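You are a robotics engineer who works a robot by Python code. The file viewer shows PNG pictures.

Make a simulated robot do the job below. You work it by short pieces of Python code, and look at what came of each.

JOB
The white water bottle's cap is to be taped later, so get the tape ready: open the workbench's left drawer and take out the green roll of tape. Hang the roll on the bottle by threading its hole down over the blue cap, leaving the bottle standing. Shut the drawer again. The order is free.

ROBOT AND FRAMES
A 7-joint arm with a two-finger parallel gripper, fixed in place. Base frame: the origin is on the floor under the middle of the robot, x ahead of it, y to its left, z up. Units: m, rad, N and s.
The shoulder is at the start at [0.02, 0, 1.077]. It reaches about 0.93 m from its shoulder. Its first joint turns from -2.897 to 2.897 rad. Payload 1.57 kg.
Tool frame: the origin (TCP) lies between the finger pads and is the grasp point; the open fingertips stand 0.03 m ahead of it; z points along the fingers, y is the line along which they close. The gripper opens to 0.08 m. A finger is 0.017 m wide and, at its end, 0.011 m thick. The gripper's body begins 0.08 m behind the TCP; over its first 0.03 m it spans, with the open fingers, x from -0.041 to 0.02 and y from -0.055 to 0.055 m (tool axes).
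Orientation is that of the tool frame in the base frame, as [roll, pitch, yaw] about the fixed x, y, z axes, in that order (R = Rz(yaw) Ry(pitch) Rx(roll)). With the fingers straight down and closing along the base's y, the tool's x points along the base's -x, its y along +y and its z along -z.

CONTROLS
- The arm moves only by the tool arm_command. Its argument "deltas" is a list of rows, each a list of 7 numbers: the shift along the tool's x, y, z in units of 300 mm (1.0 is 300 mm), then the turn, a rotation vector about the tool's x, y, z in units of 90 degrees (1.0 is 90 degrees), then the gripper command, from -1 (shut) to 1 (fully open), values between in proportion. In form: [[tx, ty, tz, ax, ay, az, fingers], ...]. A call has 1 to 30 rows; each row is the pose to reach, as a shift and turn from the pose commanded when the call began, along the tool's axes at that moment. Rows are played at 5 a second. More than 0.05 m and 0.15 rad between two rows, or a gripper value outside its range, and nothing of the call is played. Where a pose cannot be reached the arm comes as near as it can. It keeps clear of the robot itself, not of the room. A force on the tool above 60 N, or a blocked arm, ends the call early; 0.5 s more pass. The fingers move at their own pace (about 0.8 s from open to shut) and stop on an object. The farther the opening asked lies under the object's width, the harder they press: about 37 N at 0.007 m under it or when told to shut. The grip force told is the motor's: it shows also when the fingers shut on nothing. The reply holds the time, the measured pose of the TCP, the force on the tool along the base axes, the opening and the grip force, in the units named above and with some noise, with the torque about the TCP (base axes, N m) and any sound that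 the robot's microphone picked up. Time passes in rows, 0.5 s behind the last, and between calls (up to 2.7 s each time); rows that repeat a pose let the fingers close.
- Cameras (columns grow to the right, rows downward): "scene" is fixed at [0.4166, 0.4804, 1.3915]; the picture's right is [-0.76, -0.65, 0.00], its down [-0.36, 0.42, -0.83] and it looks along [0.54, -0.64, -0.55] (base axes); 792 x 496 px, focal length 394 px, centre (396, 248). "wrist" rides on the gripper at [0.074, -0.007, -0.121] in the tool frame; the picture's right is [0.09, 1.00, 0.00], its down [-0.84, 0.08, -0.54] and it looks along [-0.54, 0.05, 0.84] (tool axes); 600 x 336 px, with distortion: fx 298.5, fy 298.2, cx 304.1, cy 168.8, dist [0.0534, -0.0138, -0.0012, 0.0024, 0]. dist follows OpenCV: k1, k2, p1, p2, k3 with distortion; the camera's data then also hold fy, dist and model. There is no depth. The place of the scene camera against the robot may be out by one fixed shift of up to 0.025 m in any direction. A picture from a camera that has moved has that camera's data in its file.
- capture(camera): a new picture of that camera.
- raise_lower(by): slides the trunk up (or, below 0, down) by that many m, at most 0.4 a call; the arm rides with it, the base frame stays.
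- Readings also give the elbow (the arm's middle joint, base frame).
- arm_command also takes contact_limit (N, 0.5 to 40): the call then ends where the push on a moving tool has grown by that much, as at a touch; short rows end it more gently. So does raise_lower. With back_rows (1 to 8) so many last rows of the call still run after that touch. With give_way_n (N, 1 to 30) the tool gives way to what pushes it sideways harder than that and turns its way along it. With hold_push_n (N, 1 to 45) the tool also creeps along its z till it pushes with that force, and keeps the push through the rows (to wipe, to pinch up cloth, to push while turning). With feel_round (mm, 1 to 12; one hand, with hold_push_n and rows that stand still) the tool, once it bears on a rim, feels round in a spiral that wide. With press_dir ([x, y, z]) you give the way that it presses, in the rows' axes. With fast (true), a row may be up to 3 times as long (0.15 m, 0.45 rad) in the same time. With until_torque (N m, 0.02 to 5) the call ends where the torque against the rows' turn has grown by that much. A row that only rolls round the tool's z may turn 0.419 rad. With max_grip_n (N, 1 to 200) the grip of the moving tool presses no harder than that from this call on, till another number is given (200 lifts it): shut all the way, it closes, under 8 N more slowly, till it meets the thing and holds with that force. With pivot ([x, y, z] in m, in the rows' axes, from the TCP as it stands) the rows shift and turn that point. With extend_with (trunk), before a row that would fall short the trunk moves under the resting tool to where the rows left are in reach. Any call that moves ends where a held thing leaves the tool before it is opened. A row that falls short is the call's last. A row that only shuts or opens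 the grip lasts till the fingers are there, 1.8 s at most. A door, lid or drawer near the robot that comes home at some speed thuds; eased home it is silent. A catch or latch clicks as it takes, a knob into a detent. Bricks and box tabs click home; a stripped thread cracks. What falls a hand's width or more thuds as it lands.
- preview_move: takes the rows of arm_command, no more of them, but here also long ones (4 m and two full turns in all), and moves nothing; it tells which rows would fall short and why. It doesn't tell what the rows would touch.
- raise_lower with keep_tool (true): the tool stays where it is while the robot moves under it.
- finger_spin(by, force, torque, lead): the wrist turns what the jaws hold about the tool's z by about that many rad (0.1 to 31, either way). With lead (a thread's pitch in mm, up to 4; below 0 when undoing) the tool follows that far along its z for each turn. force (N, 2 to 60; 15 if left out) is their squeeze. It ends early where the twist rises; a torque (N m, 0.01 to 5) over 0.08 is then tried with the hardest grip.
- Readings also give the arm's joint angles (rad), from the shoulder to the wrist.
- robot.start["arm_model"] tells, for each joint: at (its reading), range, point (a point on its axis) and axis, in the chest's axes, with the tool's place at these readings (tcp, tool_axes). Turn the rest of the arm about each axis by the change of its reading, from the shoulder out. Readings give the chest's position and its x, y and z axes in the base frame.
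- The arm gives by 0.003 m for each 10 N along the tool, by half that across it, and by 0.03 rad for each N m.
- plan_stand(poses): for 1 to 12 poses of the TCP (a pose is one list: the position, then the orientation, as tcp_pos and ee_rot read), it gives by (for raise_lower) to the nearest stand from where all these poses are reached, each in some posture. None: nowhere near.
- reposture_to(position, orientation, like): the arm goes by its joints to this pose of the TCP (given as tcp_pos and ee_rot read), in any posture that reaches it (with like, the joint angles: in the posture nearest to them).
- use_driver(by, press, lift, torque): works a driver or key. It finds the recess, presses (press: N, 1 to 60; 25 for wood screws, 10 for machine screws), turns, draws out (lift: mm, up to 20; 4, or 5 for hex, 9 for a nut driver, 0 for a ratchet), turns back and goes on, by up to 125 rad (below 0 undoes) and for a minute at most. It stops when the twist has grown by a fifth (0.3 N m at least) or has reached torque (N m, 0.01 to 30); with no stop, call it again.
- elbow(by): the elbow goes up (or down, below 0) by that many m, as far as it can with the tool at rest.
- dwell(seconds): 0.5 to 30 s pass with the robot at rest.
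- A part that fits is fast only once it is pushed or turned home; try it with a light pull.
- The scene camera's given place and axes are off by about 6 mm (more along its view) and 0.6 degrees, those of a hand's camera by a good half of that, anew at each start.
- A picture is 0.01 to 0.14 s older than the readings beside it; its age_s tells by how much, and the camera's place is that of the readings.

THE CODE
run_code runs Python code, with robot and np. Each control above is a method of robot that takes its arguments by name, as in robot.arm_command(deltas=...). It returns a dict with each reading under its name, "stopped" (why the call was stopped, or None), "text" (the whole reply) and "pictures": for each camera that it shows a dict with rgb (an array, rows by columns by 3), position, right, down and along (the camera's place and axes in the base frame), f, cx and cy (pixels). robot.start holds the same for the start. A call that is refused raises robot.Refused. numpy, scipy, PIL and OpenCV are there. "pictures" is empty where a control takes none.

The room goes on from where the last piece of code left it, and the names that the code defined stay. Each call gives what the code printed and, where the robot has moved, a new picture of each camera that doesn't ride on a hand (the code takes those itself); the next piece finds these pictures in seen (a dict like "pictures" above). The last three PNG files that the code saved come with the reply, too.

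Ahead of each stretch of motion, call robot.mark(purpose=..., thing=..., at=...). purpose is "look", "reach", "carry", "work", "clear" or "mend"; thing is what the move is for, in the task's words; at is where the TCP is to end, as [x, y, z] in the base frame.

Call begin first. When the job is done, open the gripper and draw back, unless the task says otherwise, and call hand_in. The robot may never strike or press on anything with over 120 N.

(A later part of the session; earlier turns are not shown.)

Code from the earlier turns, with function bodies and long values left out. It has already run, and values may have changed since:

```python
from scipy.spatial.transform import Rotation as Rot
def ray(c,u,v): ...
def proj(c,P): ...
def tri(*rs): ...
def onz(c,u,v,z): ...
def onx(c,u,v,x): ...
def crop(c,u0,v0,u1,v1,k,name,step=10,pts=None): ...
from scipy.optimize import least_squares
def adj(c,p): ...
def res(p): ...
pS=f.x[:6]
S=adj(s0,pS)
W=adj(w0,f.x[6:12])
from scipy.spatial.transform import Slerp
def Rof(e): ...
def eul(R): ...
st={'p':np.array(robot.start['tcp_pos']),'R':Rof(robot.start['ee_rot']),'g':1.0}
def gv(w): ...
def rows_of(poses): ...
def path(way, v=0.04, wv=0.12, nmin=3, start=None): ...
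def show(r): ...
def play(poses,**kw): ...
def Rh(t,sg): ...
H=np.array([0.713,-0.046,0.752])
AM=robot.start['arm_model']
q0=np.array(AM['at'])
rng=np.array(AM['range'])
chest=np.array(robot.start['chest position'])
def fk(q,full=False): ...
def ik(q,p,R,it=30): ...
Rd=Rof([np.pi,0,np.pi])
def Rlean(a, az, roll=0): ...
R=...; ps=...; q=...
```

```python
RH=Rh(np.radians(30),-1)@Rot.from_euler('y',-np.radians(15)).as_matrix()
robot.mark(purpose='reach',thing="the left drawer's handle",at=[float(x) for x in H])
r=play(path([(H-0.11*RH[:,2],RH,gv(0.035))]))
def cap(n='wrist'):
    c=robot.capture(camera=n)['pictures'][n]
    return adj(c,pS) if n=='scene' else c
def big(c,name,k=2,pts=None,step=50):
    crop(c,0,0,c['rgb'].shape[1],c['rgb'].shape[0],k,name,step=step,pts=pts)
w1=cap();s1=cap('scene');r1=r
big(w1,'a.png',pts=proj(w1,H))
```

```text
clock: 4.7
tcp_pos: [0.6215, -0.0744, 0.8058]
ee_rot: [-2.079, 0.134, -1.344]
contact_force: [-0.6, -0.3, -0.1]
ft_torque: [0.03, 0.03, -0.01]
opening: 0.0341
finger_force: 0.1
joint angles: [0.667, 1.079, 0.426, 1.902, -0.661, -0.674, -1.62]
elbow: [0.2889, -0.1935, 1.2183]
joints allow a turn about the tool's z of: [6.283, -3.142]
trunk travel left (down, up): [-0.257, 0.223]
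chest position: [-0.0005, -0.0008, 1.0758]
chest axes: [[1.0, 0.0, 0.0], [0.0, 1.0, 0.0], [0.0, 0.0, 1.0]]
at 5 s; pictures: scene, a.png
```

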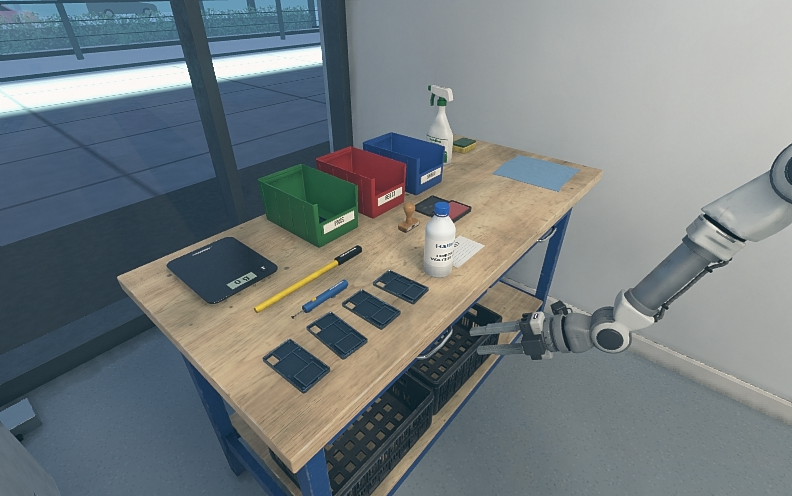

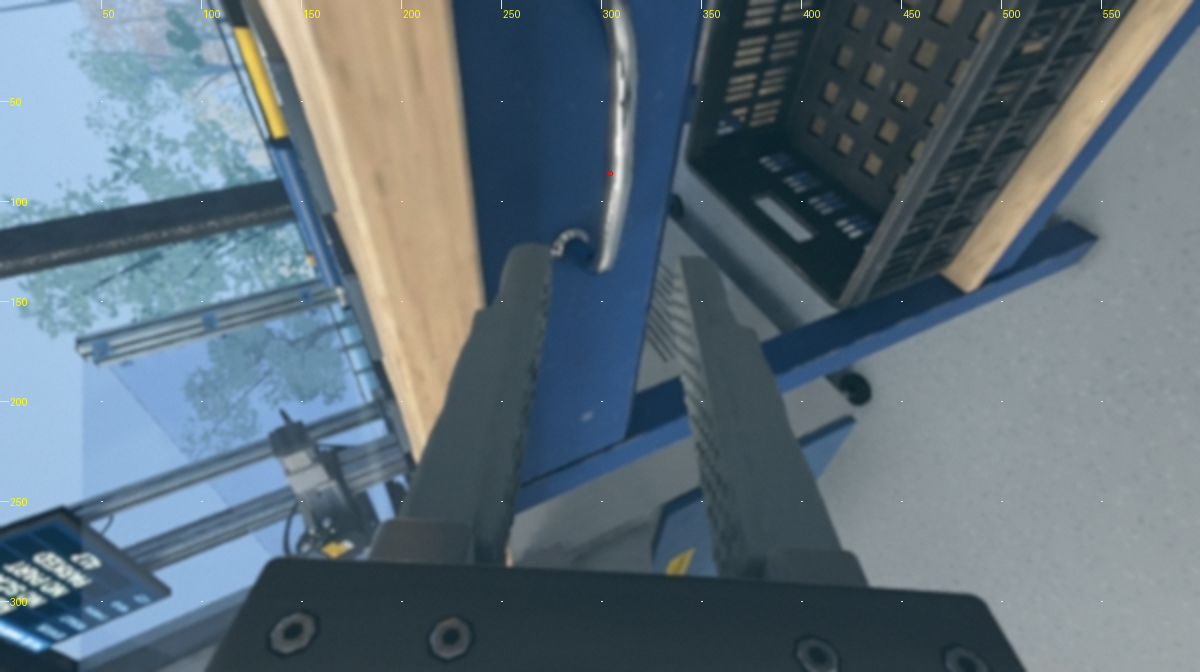

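```python
crop(w1,250,0,370,150,7,'a.png')
tips=np.array([np.array(r1['tcp_pos'])+Rof(r1['ee_rot'])@[x,y,.03] for y in(-.017,.017) for x in(-.0085,.0085)])
crop(s1,440,300,560,380,9,'b.png',pts=proj(s1,tips))
hw=[(305,0),(310,20),(311,40),(310.5,60),(309.5,80),(307.5,100),(304,120),(301,131)]
hs=[(451,331.5),(447,337),(440,345.5),(434,350.3),(427,356),(420,357)]
h0=[(311.5,176.5),(320,175.4),(332,175.7),(343,177.5),(353.5,179.8)]
for z in(.74,.745,.75,.755):
    print(z);print(np.array([onz(w1,*p,z)[:2] for p in hw]).T);print(np.array([onz(S,*p,z)[:2] for p in hs]).T);print(np.array([onz(W,*p,z)[:2] for p in h0]).T)
print('drawer corner',tri(ray(w1,312.5,218),ray(S,328.5,444.5)))
print('top edge',onx(w1,165,90,.696),onx(w1,234,90,.696))
print('post',onz(w1,285,123,.749))
```

```text
0.74
[[ 0.744   0.7345  0.7302  0.7278  0.726   0.7255  0.7276  0.7308]
 [-0.0953 -0.0854 -0.0727 -0.058  -0.0415 -0.0221  0.0016  0.0177]]
[[ 0.7217  0.7189  0.7161  0.7179  0.7198  0.7295]
 [-0.1039 -0.0838 -0.0526 -0.0327 -0.01    0.0021]]
[[ 0.7276  0.7227  0.7211  0.724   0.7284]
 [-0.0924 -0.0729 -0.0448 -0.0183  0.0074]]
0.745
[[ 0.7355  0.7264  0.7223  0.72    0.7182  0.7178  0.7198  0.7229]
 [-0.0986 -0.0891 -0.077  -0.0629 -0.047  -0.0285 -0.0058  0.0097]]
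[[ 0.7192  0.7164  0.7136  0.7155  0.7174  0.727 ]
 [-0.0996 -0.0796 -0.0486 -0.0289 -0.0063  0.0056]]
[[ 0.7242  0.7194  0.7178  0.7206  0.725 ]
 [-0.0929 -0.0735 -0.0456 -0.0194  0.006 ]]
0.75
[[ 0.727   0.7183  0.7143  0.7121  0.7104  0.71    0.712   0.7149]
 [-0.1019 -0.0928 -0.0812 -0.0678 -0.0526 -0.0349 -0.0131  0.0017]]
[[ 0.7167  0.714   0.7112  0.713   0.7149  0.7244]
 [-0.0952 -0.0753 -0.0447 -0.0251 -0.0027  0.0092]]
[[ 0.7208  0.716   0.7145  0.7173  0.7216]
 [-0.0933 -0.0741 -0.0465 -0.0205  0.0047]]
0.755
[[ 0.7185  0.7101  0.7064  0.7043  0.7027  0.7023  0.7041  0.707 ]
 [-0.1053 -0.0966 -0.0855 -0.0727 -0.0582 -0.0412 -0.0205 -0.0064]]
[[ 0.7142  0.7115  0.7088  0.7106  0.7125  0.7219]
 [-0.0909 -0.0711 -0.0407 -0.0213  0.001   0.0127]]
[[ 0.7174  0.7127  0.7111  0.7139  0.7182]
 [-0.0938 -0.0748 -0.0474 -0.0216  0.0034]]
drawer corner (array([0.755 , 0.2425, 0.6869]), [0.002048389537123376, 0.002048389537123544])
top edge [ 0.696  -0.0764  0.8514] [ 0.696  -0.0677  0.8134]
post [0.7483 0.018  0.749 ]
at 5 s; pictures: a.png, b.png
```

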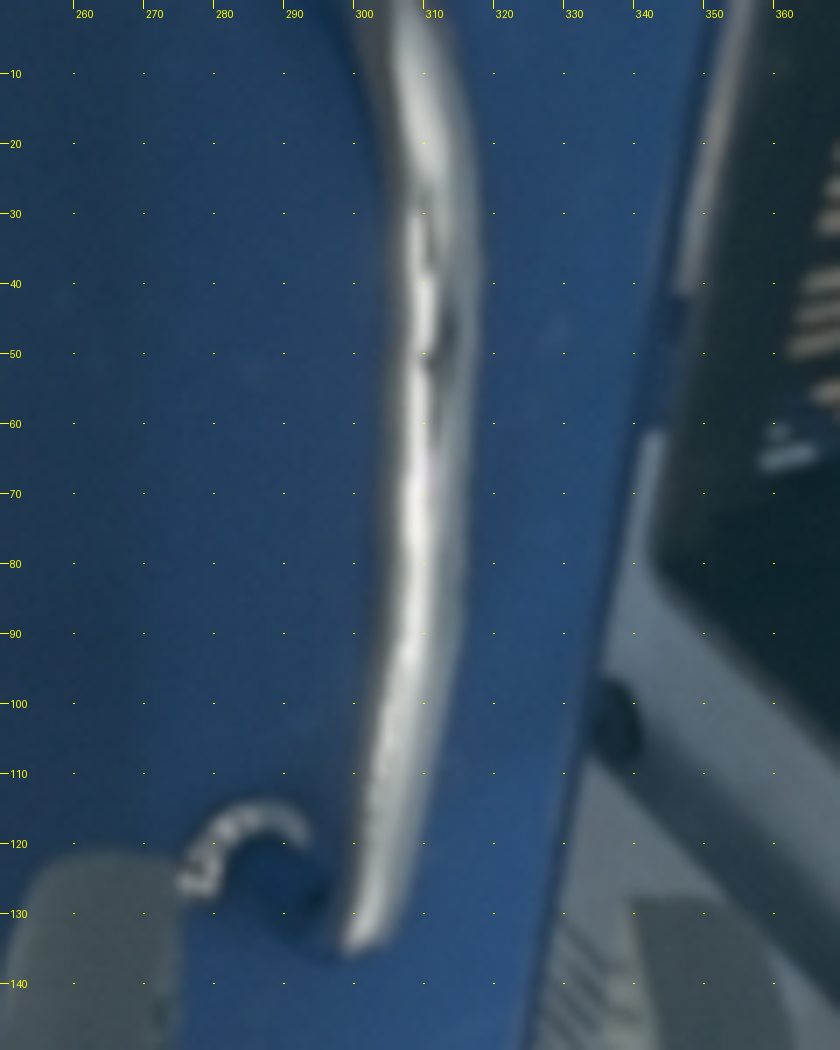

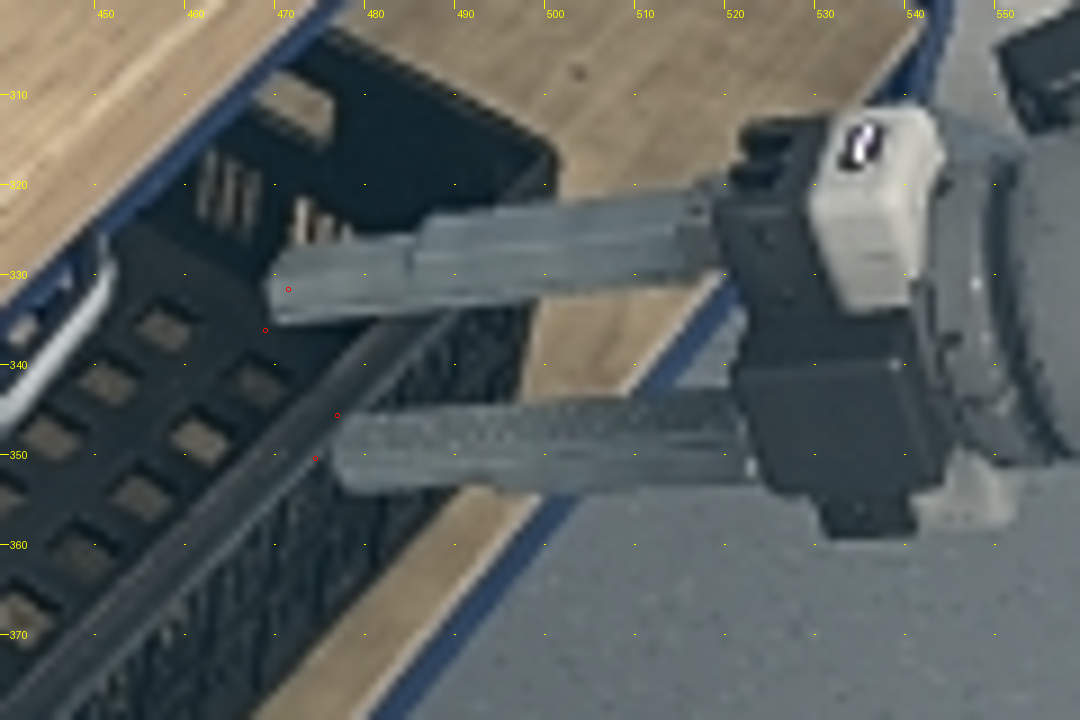

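```python
H=np.array([0.7135,-0.044,0.7485])
G=H-0.010*RH[:,2]
robot.mark(purpose='reach',thing="the left drawer's handle",at=[float(x) for x in G])
ps=path([(H-0.045*RH[:,2],RH,gv(0.027)),(G,RH,gv(0.027))],v=0.02)
r=play(ps+[(G,RH,gv(0.027)),(G,RH,-1)])
w2=cap();big(w2,'a.png',pts=proj(w2,H))
```

```text
clock: 7.3
tcp_pos: [0.7061, -0.0457, 0.7544]
ee_rot: [-2.078, 0.137, -1.345]
contact_force: [-0.2, 0.9, 0.2]
mean force: [0.33, 0.14, -0.2]
ft_torque: [0.26, -0.07, -0.15]
opening: 0.0113
finger_force: 36.5
joint angles: [0.531, 1.299, 0.447, 1.534, -0.656, -0.543, -1.583]
elbow: [0.3308, -0.1652, 1.1456]
joints allow a turn about the tool's z of: [6.283, -3.142]
trunk travel left (down, up): [-0.257, 0.223]
chest position: [0.0002, -0.0007, 1.0768]
chest axes: [[1.0, 0.0, 0.0], [0.0, 1.0, 0.0], [0.0, 0.0, 1.0]]
at 7 s; pictures: scene, a.png
```

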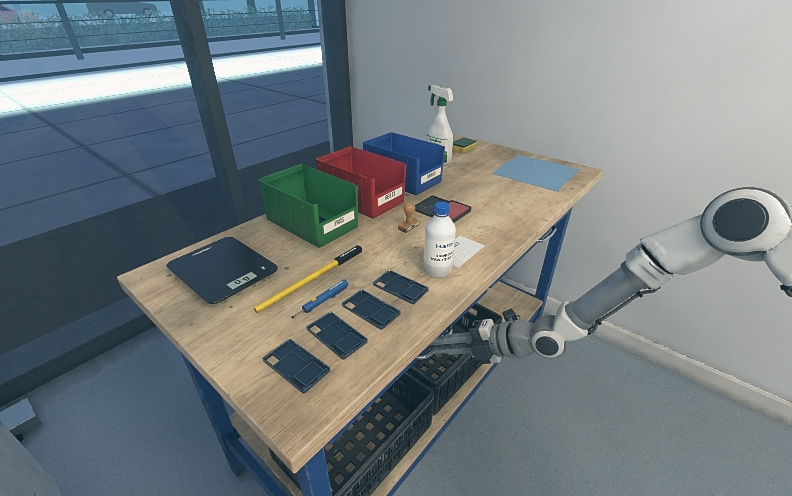

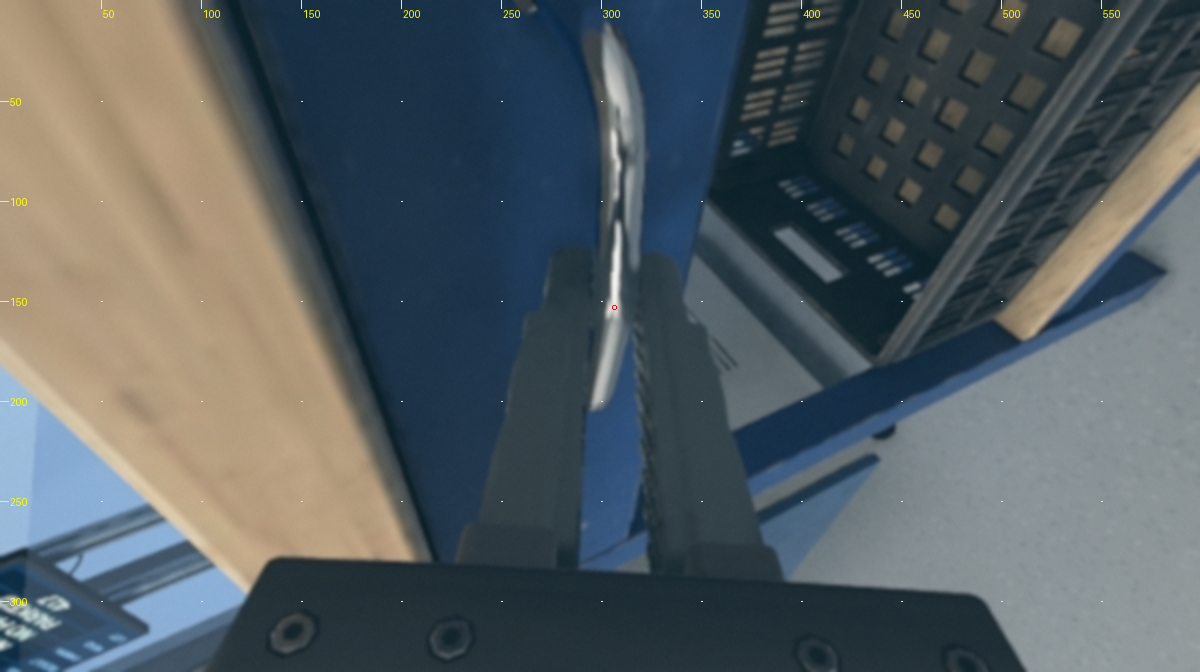

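```python
ud=np.array([-1,-0.003,0])
robot.mark(purpose='work',thing='pull the left drawer open',at=[float(x) for x in G+0.25*ud])
ps=path([(G+0.25*ud,RH,-1)],v=0.014)
r=play(ps)
w3=cap();s3=cap('scene');big(w3,'a.png');crop(s3,320,260,640,496,4,'b.png',step=20)
```

```text
clock: 12.0
tcp_pos: [0.4565, -0.0461, 0.7552]
ee_rot: [-2.073, 0.146, -1.348]
contact_force: [4.5, 0.5, 0.2]
ft_torque: [0.39, -0.06, -0.2]
opening: 0.0111
finger_force: 37.2
joint angles: [0.716, 1.183, 0.272, 2.313, -0.654, -1.141, -1.873]
elbow: [0.2853, -0.2185, 1.1848]
joints allow a turn about the tool's z of: [6.283, -2.967]
trunk travel left (down, up): [-0.257, 0.223]
chest position: [0.0004, -0.0007, 1.0771]
chest axes: [[1.0, 0.0, -0.0002], [0.0, 1.0, 0.0], [0.0002, 0.0, 1.0]]
at 12 s; pictures: scene, a.png, b.png
```

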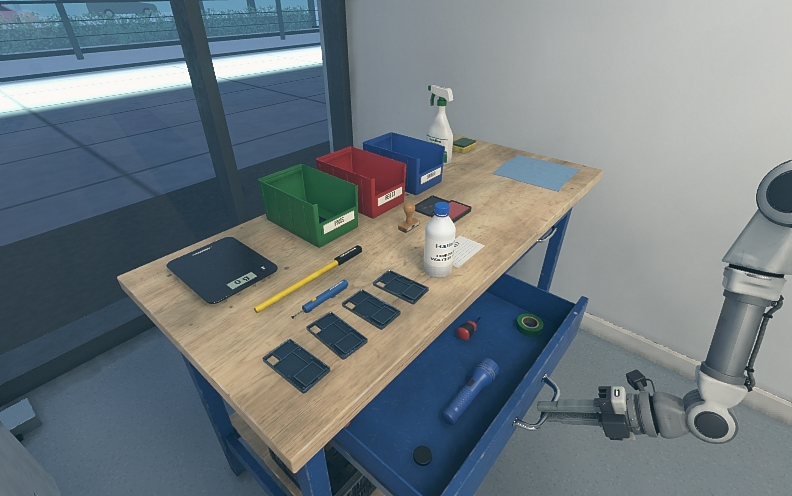

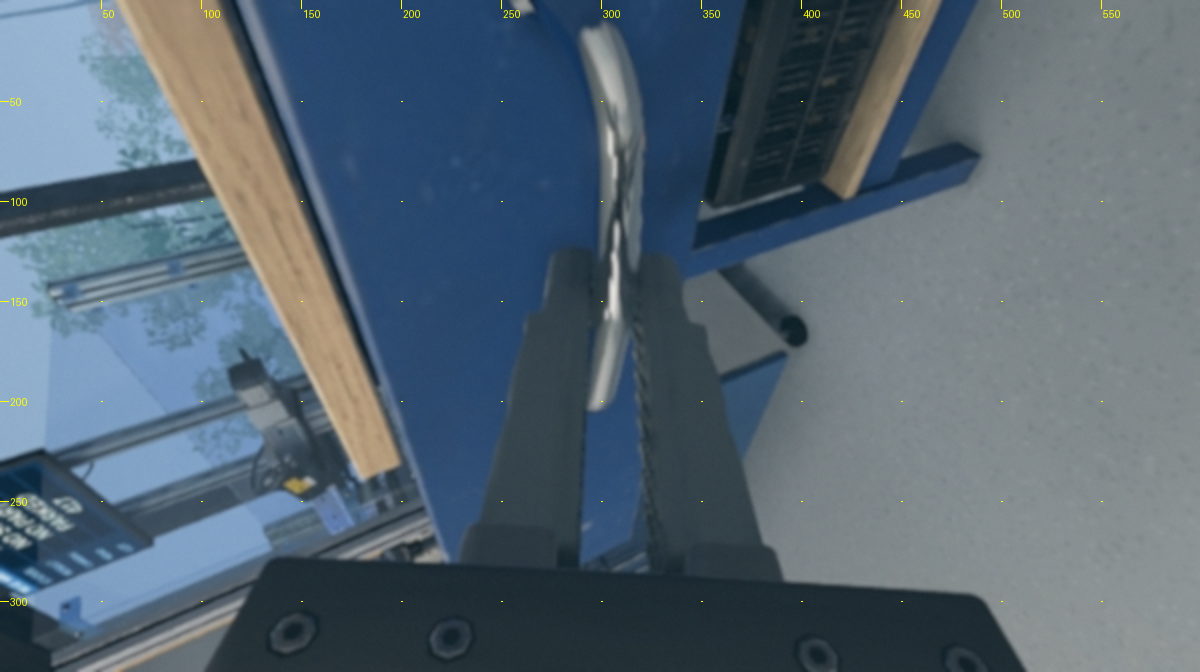

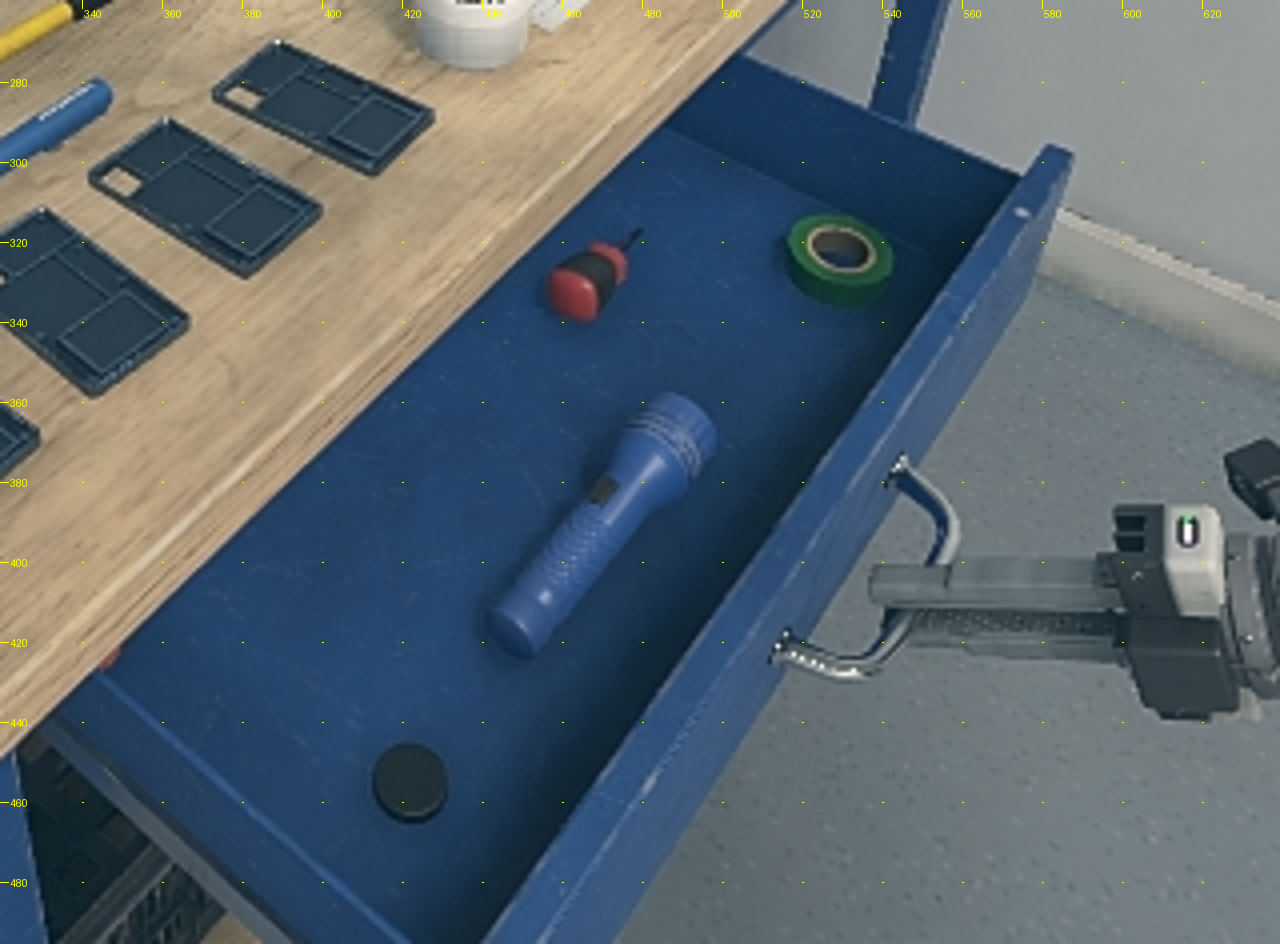

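```python
ims=[cap('scene') for _ in range(5)]
s3=dict(ims[0]);s3['rgb']=np.mean([i['rgb'] for i in ims],0).astype(np.uint8)
crop(s3,495,270,600,360,11,'a.png',step=5)
crop(s3,420,194,464,240,20,'b.png',step=5)
print('front top corner',onx(s3,587.5,298,0.500),onx(s3,581,295,0.518))
for z in(.70,.71,.72,.73):
    c=onz(s3,529.5,321.8,z);print(z,c,np.linalg.norm(onz(s3,516.3,320.5,z)-onz(s3,542.8,324,z)),onz(s3,490,293,z),onz(s3,548,321,z))
for z in(.77,.78,.79,.8):print(z,onz(s3,505,273,z),onz(s3,574,303,z))
```

```text
front top corner [ 0.5    -0.2601  0.8646] [ 0.518  -0.288   0.8448]
0.7 [ 0.6112 -0.296   0.7   ] 0.06427841855193149 [ 0.7425 -0.33    0.7   ] [ 0.5772 -0.3293  0.7   ]
0.71 [ 0.6081 -0.285   0.71  ] 0.06336162807002867 [ 0.7375 -0.3186  0.71  ] [ 0.5746 -0.3178  0.71  ]
0.72 [ 0.6051 -0.2741  0.72  ] 0.06244483758812599 [ 0.7326 -0.3072  0.72  ] [ 0.572  -0.3064  0.72  ]
0.73 [ 0.602  -0.2631  0.73  ] 0.061528047106223276 [ 0.7276 -0.2957  0.73  ] [ 0.5694 -0.295   0.73  ]
0.77 [ 0.7188 -0.3486  0.77  ] [ 0.5368 -0.3493  0.77  ]
0.78 [ 0.7137 -0.3356  0.78  ] [ 0.5346 -0.3363  0.78  ]
0.79 [ 0.7086 -0.3226  0.79  ] [ 0.5323 -0.3233  0.79  ]
0.8 [ 0.7034 -0.3096  0.8   ] [ 0.5301 -0.3103  0.8   ]
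at 12 s; pictures: a.png, b.png
```

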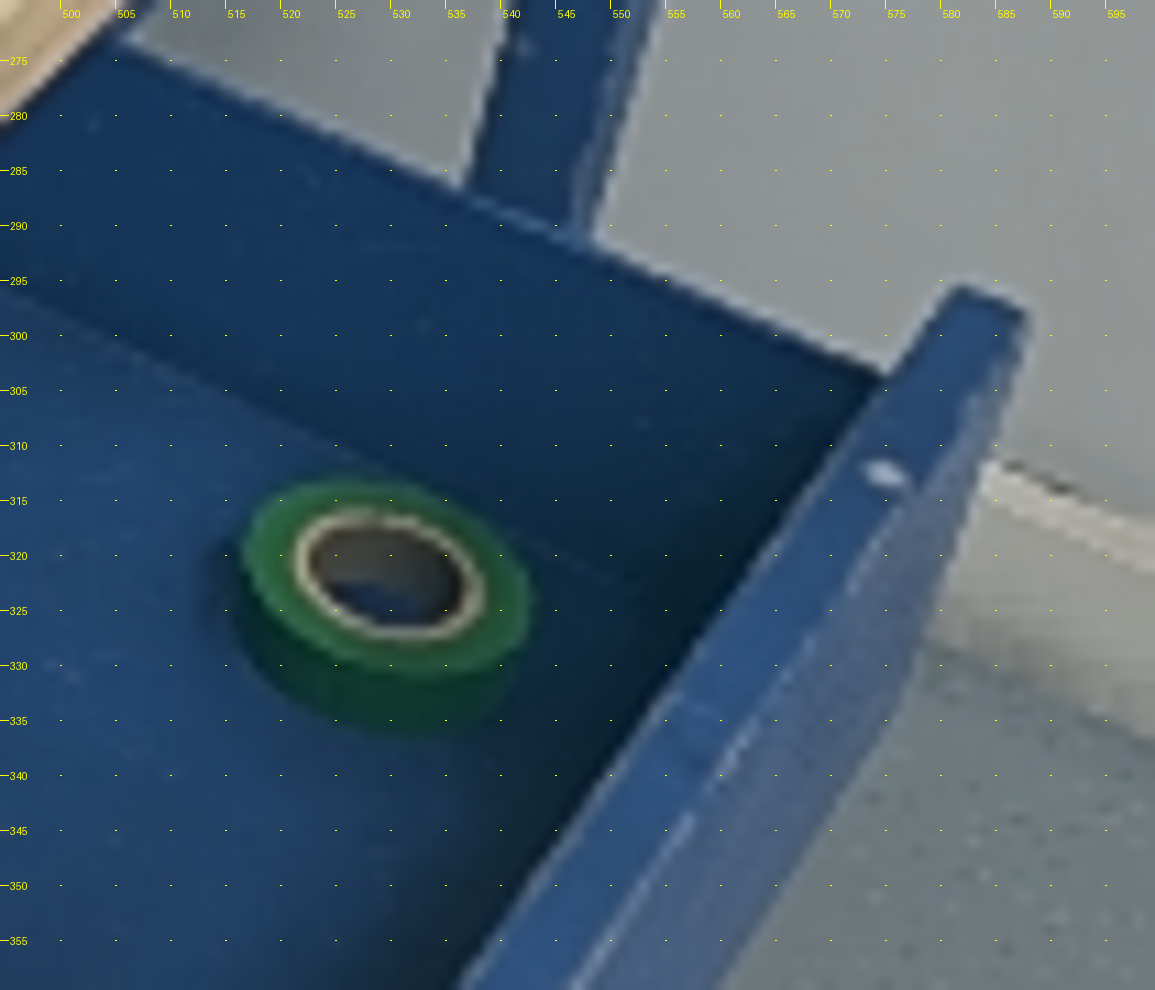

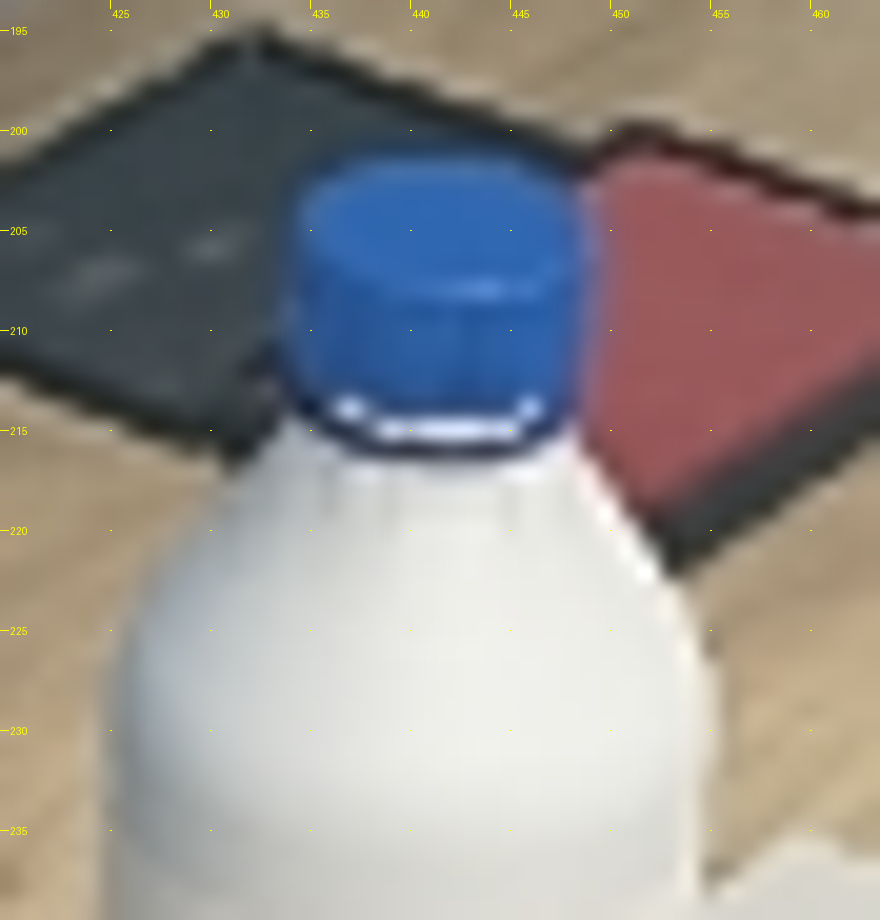

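```python
def Rg(a,az):return Rlean(np.radians(a),np.radians(az),np.pi)
def handpts(p,R,g):
    h=(g+1)*0.02;L=[]
    for sg in(-1,1):
        for x in(-.0085,.0085):
            for z in np.linspace(-.08,.03,23):
                for y in(h,h+(.011 if z>0 else .016)):L.append([x,sg*y,z])
    for x in(-.055,-.02,.025):
        for y in(-.056,0,.056):
            for z in(-.08,-.11,-.14):L.append([x,y,z])
    for dx in(-.025,.025):
        for dy in(-.025,.025):
            for dz in(-.035,.015):L.append([.074+dx,dy,-.121+dz])
    return p+np.array(L)@R.T
def boxd(P,lo,hi):return np.linalg.norm(np.maximum(0,np.maximum(np.array(lo)-P,P-np.array(hi))),axis=1).min()
OB={'front':([.498,-.345,.68],[.528,.25,.815]),'handle':([.457,-.115,.742],[.5,.025,.755]),'top':([.694,-1.03,.815],[1.33,.35,.857]),'side':([.52,-.34,.69],[.8,-.32,.795]),'bottle':([.768,-.184,.85],[.834,-.118,1.02])}
def sim(q,ps,pr=True):
    for p,R,g in ps:
        q=ik(q,p,R);pts=fk(q,True)[2];P=handpts(p,R,g)
        if pr:print(p,np.round(q,2),round(np.linalg.norm(pts[5]-pts[1]),3),{k:round(float(boxd(P,*v)),3) for k,v in OB.items() if boxd(P,*v)<.04})
    return q
RG=Rg(45,-90);T=np.array([.605,-.275,.70])
Gr=T+[0,0.015,0.029]
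p0=st['p'];back=p0-0.045*RH[:,2]
sl=Slerp([0,1],Rot.from_matrix([RH,RG]))
way=[(back,RH,gv(.03)),(np.array([.425,-.11,.85]),sl(.25).as_matrix(),gv(.035)),(np.array([.49,-.19,.895]),sl(.62).as_matrix(),gv(.06)),(Gr+[0,0,.135],RG,1)]
ps=path(way,start=(p0,RH,gv(.03)),v=.035)
q=sim(np.array(r['joint angles']),ps)
q=sim(q,[(Gr+[0,0,d],RG,1) for d in(.08,.04,0,.08,.16)])
for az in(-50,-40,-30,-20):
    RB=Rg(45,az);B=np.array([.801,-.151,1.02])-.015*np.array([np.cos(np.radians(az)),np.sin(np.radians(az)),0])+[0,0,.029]
    p2=path([(np.array([.62,-.24,1.0]),Rg(45,-80),0),(B+[0,0,.04],RB,0),(B-[0,0,.025],RB,0)],start=(Gr+[0,0,.16],RG,0))
    print(az,sim(q,p2[:-2],False),sim(q,p2,False))
    ch=ps[1::2]+[ps[-1],(Gr,RG,1),(Gr+[0,0,.16],RG,1)]+p2
    print(len(ch),robot.preview_move(deltas=rows_of(ch))['text'])
```

```text
[ 0.4446 -0.0492  0.7573] [ 0.72  1.17  0.26  2.34 -0.67 -1.15 -1.89] 0.335 {'front': 0.013, 'handle': 0.0}
[ 0.4254 -0.0538  0.7659] [ 0.75  1.15  0.23  2.4  -0.7  -1.18 -1.91] 0.318 {'front': 0.033, 'handle': 0.008}
[ 0.4176 -0.0627  0.7815] [ 0.76  1.08  0.23  2.45 -0.68 -1.16 -1.9 ] 0.302 {'handle': 0.021}
[ 0.419  -0.0771  0.8062] [ 0.73  0.92  0.24  2.5  -0.55 -1.05 -1.88] 0.285 {'front': 0.038, 'handle': 0.03}
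[ 0.4217 -0.0941  0.832 ] [ 0.7   0.76  0.24  2.53 -0.45 -0.9  -1.86] 0.277 {'front': 0.039}
[ 0.4253 -0.111   0.8509] [ 0.65  0.64  0.23  2.52 -0.34 -0.74 -1.86] 0.279 {}
[ 0.4324 -0.1275  0.8644] [ 0.57  0.55  0.19  2.49 -0.21 -0.59 -1.89] 0.291 {}
[ 0.4444 -0.1445  0.8769] [ 0.45  0.5   0.1   2.42 -0.06 -0.43 -1.98] 0.312 {}
[ 0.4598 -0.1615  0.887 ] [ 0.27  0.48 -0.06  2.33  0.14 -0.29 -2.1 ] 0.339 {}
[ 0.4769 -0.1781  0.8934] [ 0.02  0.52 -0.31  2.23  0.34 -0.15 -2.23] 0.37 {}
[ 0.4942 -0.1936  0.8949] [-0.22  0.62 -0.58  2.12  0.48 -0.01 -2.29] 0.402 {}
[ 0.5133 -0.2086  0.8934] [-0.38  0.77 -0.78  1.99  0.53  0.14 -2.25] 0.438 {}
[ 0.5351 -0.2231  0.8896] [-0.46  0.94 -0.92  1.85  0.54  0.3  -2.18] 0.476 {'front': 0.036}
[ 0.5592 -0.2371  0.8829] [-0.47  1.11 -1.02  1.68  0.52  0.46 -2.09] 0.518 {'front': 0.033}
[ 0.5815 -0.2488  0.8748] [-0.45  1.25 -1.08  1.51  0.49  0.6  -2.  ] 0.556 {'front': 0.029}
[ 0.597  -0.2563  0.8679] [-0.42  1.33 -1.12  1.38  0.47  0.7  -1.94] 0.583 {'front': 0.031}
[ 0.605 -0.26   0.864] [-0.4   1.37 -1.13  1.31  0.46  0.75 -1.91] 0.597 {'front': 0.034, 'top': 0.033}
[ 0.605 -0.26   0.809] [-0.38  1.47 -1.1   1.27  0.48  0.71 -1.86] 0.604 {'front': 0.021, 'top': 0.033, 'side': 0.033}
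[ 0.605 -0.26   0.769] [-0.36  1.55 -1.08  1.22  0.5   0.7  -1.81] 0.612 {'front': 0.021, 'top': 0.033, 'side': 0.033}
[ 0.605 -0.26   0.729] [-0.34  1.63 -1.07  1.16  0.51  0.69 -1.76] 0.623 {'front': 0.021, 'top': 0.033, 'side': 0.033}
[ 0.605 -0.26   0.809] [-0.38  1.47 -1.1   1.27  0.48  0.71 -1.86] 0.604 {'front': 0.021, 'top': 0.033, 'side': 0.033}
[ 0.605 -0.26   0.889] [-0.41  1.33 -1.15  1.32  0.44  0.78 -1.93] 0.595 {'top': 0.038}
-50 [-0.2399  1.1732 -1.0029  0.638   0.3904  0.9547 -2.3969] [-0.2742  1.2076 -0.9972  0.7331  0.3972  0.8563 -2.3835]
24 every row is in reach
-40 [-0.265   1.0657 -0.8877  0.8528  0.4006  0.7474 -2.6383] [-0.2818  1.1024 -0.8762  0.9189  0.4117  0.6604 -2.6306]
25 every row is in reach
-30 [-0.2152  0.9665 -0.7308  0.9716  0.4164  0.6112 -2.8949] [-0.2216  1.0032 -0.7105  1.0321  0.4314  0.5196 -2.8998]
26 every row is in reach
-20 [-0.0115  0.8552 -0.3244  1.0396  0.1506  0.5004 -3.002 ] [-0.013   0.892  -0.3162  1.0942  0.1568  0.4102 -3.0014]
28 every row is in reach
at 12 s; pictures: scene
```

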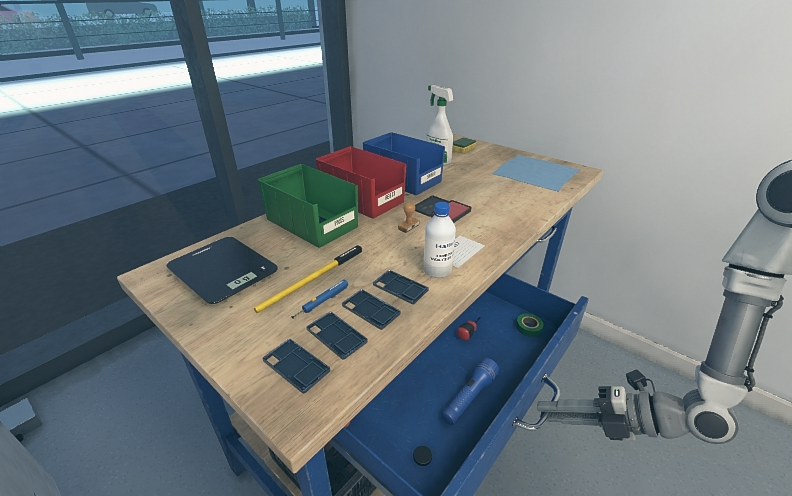

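```python
fl=lambda v:[float(x) for x in v]
robot.mark(purpose='clear',thing="the left drawer's handle",at=fl(back))
r=play([(p0,RH,gv(.027))]+path([(back,RH,gv(.03))],start=(p0,RH,gv(.027)),v=.05))
assert not r['stopped'] and r['opening']>.024
robot.mark(purpose='reach',thing='the green roll of tape',at=fl(Gr))
ps=path(way[1:],v=.03,wv=.10)
pv=robot.preview_move(deltas=rows_of(ps))['text'];print(pv)
assert 'every row' in pv
r=play(ps);r4=r
w4=cap();s4=cap('scene');big(w4,'a.png',pts=proj(w4,T+[0,0,.02]))
```

```text
clock: 14.4
tcp_pos: [0.4174, -0.0591, 0.7754]
ee_rot: [-2.078, 0.131, -1.347]
contact_force: [-0.5, -0.6, 0.5]
ft_torque: [0.02, 0.0, 0.0]
opening: 0.0302
finger_force: 0.0
joint angles: [0.768, 1.121, 0.218, 2.431, -0.724, -1.192, -1.894]
elbow: [0.2691, -0.2306, 1.2063]
joints allow a turn about the tool's z of: [6.283, -2.967]
trunk travel left (down, up): [-0.257, 0.223]
chest position: [0.0001, -0.0007, 1.0771]
chest axes: [[1.0, 0.0, 0.0001], [0.0, 1.0, 0.0], [-0.0001, 0.0, 1.0]]
every row is in reach
clock: 18.5
tcp_pos: [0.6038, -0.2613, 0.8638]
ee_rot: [3.14, -0.785, -1.567]
contact_force: [0.2, -0.7, 0.0]
ft_torque: [-0.02, 0.03, 0.01]
opening: 0.08
finger_force: 0.1
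joint angles: [-0.382, 1.335, -1.07, 1.319, 0.36, 0.73, -1.857]
elbow: [0.3576, 0.1032, 1.1474]
joints allow a turn about the tool's z of: [5.236, -1.92]
trunk travel left (down, up): [-0.257, 0.223]
chest position: [-0.0008, 0.0001, 1.0784]
chest axes: [[1.0, 0.0, 0.0], [0.0, 1.0, 0.0], [0.0, 0.0, 1.0]]
at 19 s; pictures: scene, a.png
```

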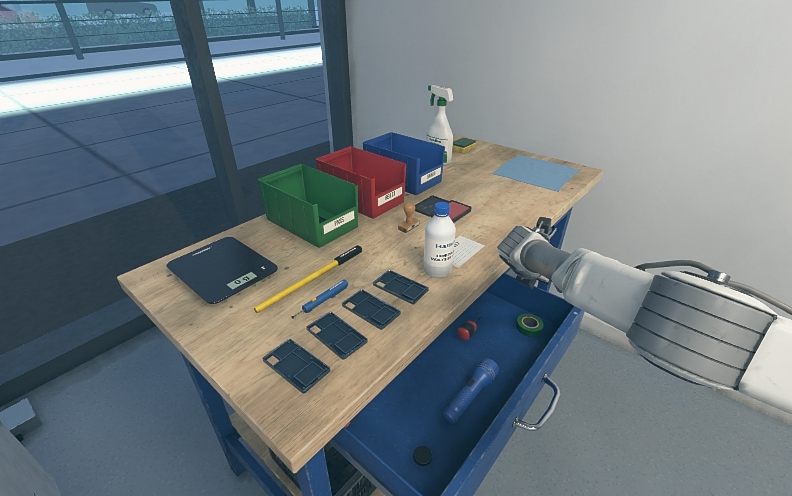

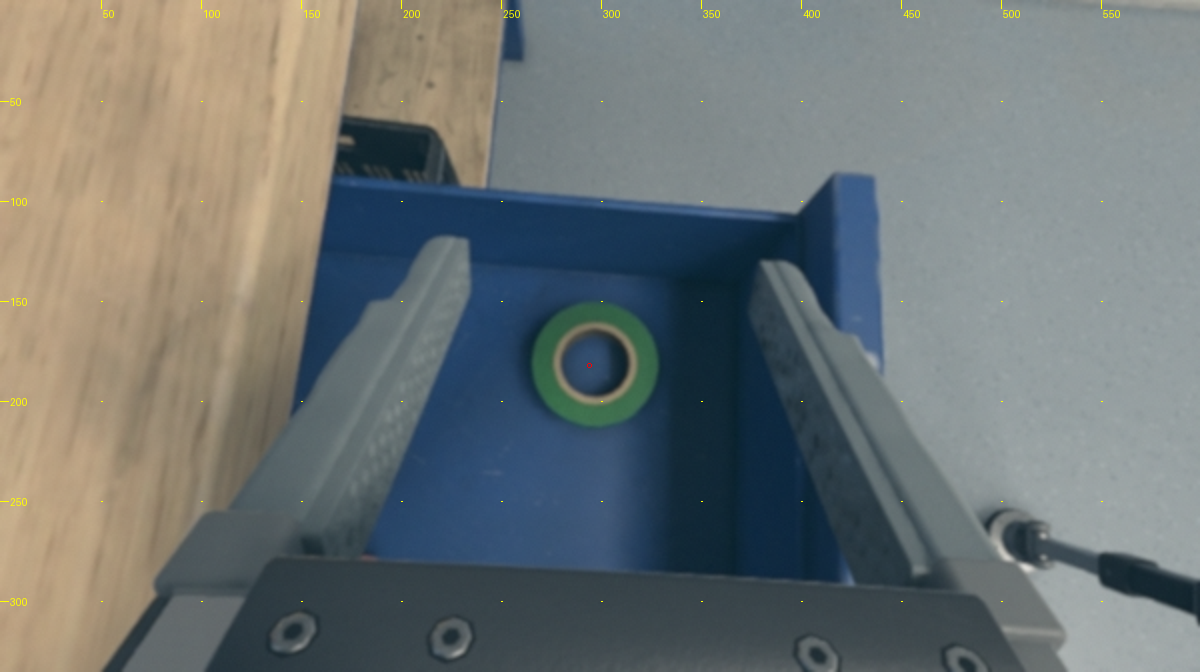

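```python
from scipy.ndimage import map_coordinates,gaussian_filter1d
def avg(n='wrist',k=5):
    ims=[cap(n) for _ in range(k)];c=dict(ims[-1]);c['f32']=np.mean([i['rgb'] for i in ims],0);c['rgb']=c['f32'].astype(np.uint8)
    for key in('position','right','down','along'):c[key]=np.mean([i[key] for i in ims],0)
    return c
def edges(c,F,cen,r0,r1,sign,angs=np.radians(np.arange(0,360,6)),ax=(1,1)):
    out=[];rr=np.arange(r0,r1,.1)
    for a in angs:
        u=cen[0]+rr*np.cos(a)*ax[0];v=cen[1]+rr*np.sin(a)*ax[1]
        g=sign*gaussian_filter1d(map_coordinates(F,[v,u],order=3),6,order=1,mode='nearest');i=g.argmax();out.append((u[i],v[i]))
    return np.array(out)
def circ(c,E,z):
    P=np.array([onz(c,*e,z)[:2] for e in E])
    f=least_squares(lambda x:(np.linalg.norm(P-x[:2],axis=1)-x[2])*1e3,np.r_[P.mean(0),.02],loss='soft_l1',f_scale=.3)
    return f.x,np.std(f.fun)
w4=avg();I=w4['f32']
Eo4=edges(w4,I[...,1]-I[...,2],(296.5,181),25,38,-1)
Ei4=edges(w4,I[...,0],(296.5,181),13,20,1)
Ec4=edges(w4,I[...,0],(296.5,181),18,25,-1)
for z in(.71,.72,.73):print(z,circ(w4,Eo4,z),circ(w4,Ec4,z),circ(w4,Ei4,z))
c=circ(w4,Ec4,.72)[0];uv4=proj(w4,[c[0],c[1],.72])[0]
print(tri(ray(w4,*uv4),ray(s3,529.8,321.8)))
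print('corner',tri(ray(w4,436,87),ray(s3,587.5,298)),tri(ray(w4,416.5,86),ray(s3,581,295)))
crop(w4,250,135,345,230,10,'a.png',pts=np.r_[Eo4,Ei4,Ec4])
```

```text
0.71 (array([ 0.602 , -0.2783,  0.0314]), np.float64(0.12454435881154058)) (array([ 0.602 , -0.2784,  0.0207]), np.float64(0.0689757039438199)) (array([ 0.6021, -0.2784,  0.017 ]), np.float64(0.06479062885462111))
0.72 (array([ 0.6023, -0.2765,  0.0303]), np.float64(0.12028127413112541)) (array([ 0.6023, -0.2766,  0.02  ]), np.float64(0.06661646126571782)) (array([ 0.6024, -0.2766,  0.0164]), np.float64(0.06257298741670834))
0.73 (array([ 0.6026, -0.2748,  0.0292]), np.float64(0.11601848834555663)) (array([ 0.6026, -0.2749,  0.0193]), np.float64(0.06425725748510747)) (array([ 0.6027, -0.2749,  0.0158]), np.float64(0.060355578788252595))
(array([ 0.6035, -0.2763,  0.719 ]), [0.0013973640734662887, 0.0013973640734662907])
corner (array([ 0.5109, -0.3371,  0.8085]), [0.00027666265518969124, 0.0002766626551896039]) (array([ 0.5256, -0.3358,  0.81  ]), [0.00021874302882539517, 0.00021874302882550375])
at 19 s; pictures: a.png
```

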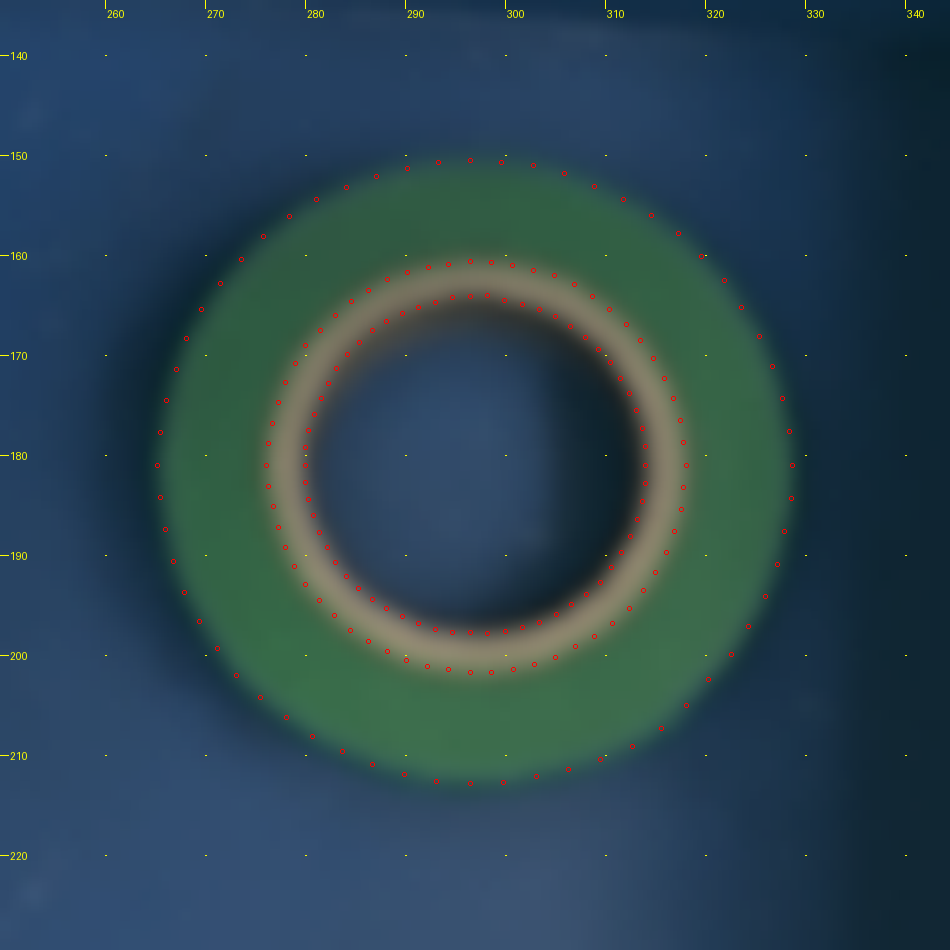

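```python
T=np.array([.6028,-.2765,.700]);Gr=T+[0,.0165,.0325]
robot.mark(purpose='reach',thing='the green roll of tape',at=fl(Gr))
r=play(path([(Gr,RG,1)],v=.018));r5=r
w5=avg();big(w5,'a.png',pts=proj(w5,T+[0,0,.019]))
uv=proj(w5,T+[0,0,.019])[0];I=w5['f32']
Eo5=edges(w5,I[...,1]-I[...,2],uv,48,66,-1);Ec5=edges(w5,I[...,0],uv,33,46,-1);Ei5=edges(w5,I[...,0],uv,27,38,1)
for z in(.715,.72,.725):print(z,circ(w5,Eo5,z),circ(w4,Eo4,z),circ(w5,Ec5,z),circ(w5,Ei5,z))
crop(w5,210,50,410,210,6,'b.png',pts=np.r_[Eo5,Ei5,Ec5])
```

```text
clock: 21.1
tcp_pos: [0.6032, -0.2594, 0.7335]
ee_rot: [3.14, -0.785, -1.567]
contact_force: [1.1, 0.6, -0.6]
ft_torque: [-0.01, -0.02, 0.0]
opening: 0.08
finger_force: 0.1
joint angles: [-0.33, 1.58, -1.004, 1.187, 0.401, 0.653, -1.71]
elbow: [0.3684, 0.0915, 1.0538]
joints allow a turn about the tool's z of: [5.061, -2.094]
trunk travel left (down, up): [-0.257, 0.223]
chest position: [0.0003, 0.0002, 1.0765]
chest axes: [[1.0, 0.0, 0.0], [0.0, 1.0, 0.0001], [0.0, -0.0001, 1.0]]
0.715 (array([ 0.6032, -0.2755,  0.0306]), np.float64(0.2214916801154609)) (array([ 0.6022, -0.2774,  0.0308]), np.float64(0.12241277971516744)) (array([ 0.6031, -0.2761,  0.0205]), np.float64(1.0663461336946631)) (array([ 0.6032, -0.276 ,  0.017 ]), np.float64(2.299839020381779))
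0.72 (array([ 0.6034, -0.2739,  0.0296]), np.float64(0.2143038114298398)) (array([ 0.6023, -0.2765,  0.0303]), np.float64(0.12028127413112541)) (array([ 0.6033, -0.2745,  0.0198]), np.float64(1.0314068607596476)) (array([ 0.6034, -0.2744,  0.0165]), np.float64(2.2249980616653726))
0.725 (array([ 0.6036, -0.2723,  0.0286]), np.float64(0.20712146061123649)) (array([ 0.6024, -0.2757,  0.0298]), np.float64(0.11814984324275188)) (array([ 0.6035, -0.2729,  0.0191]), np.float64(0.9964877750749386)) (array([ 0.6036, -0.2728,  0.0159]), np.float64(2.1501568321599827))
at 21 s; pictures: scene, a.png, b.png
```

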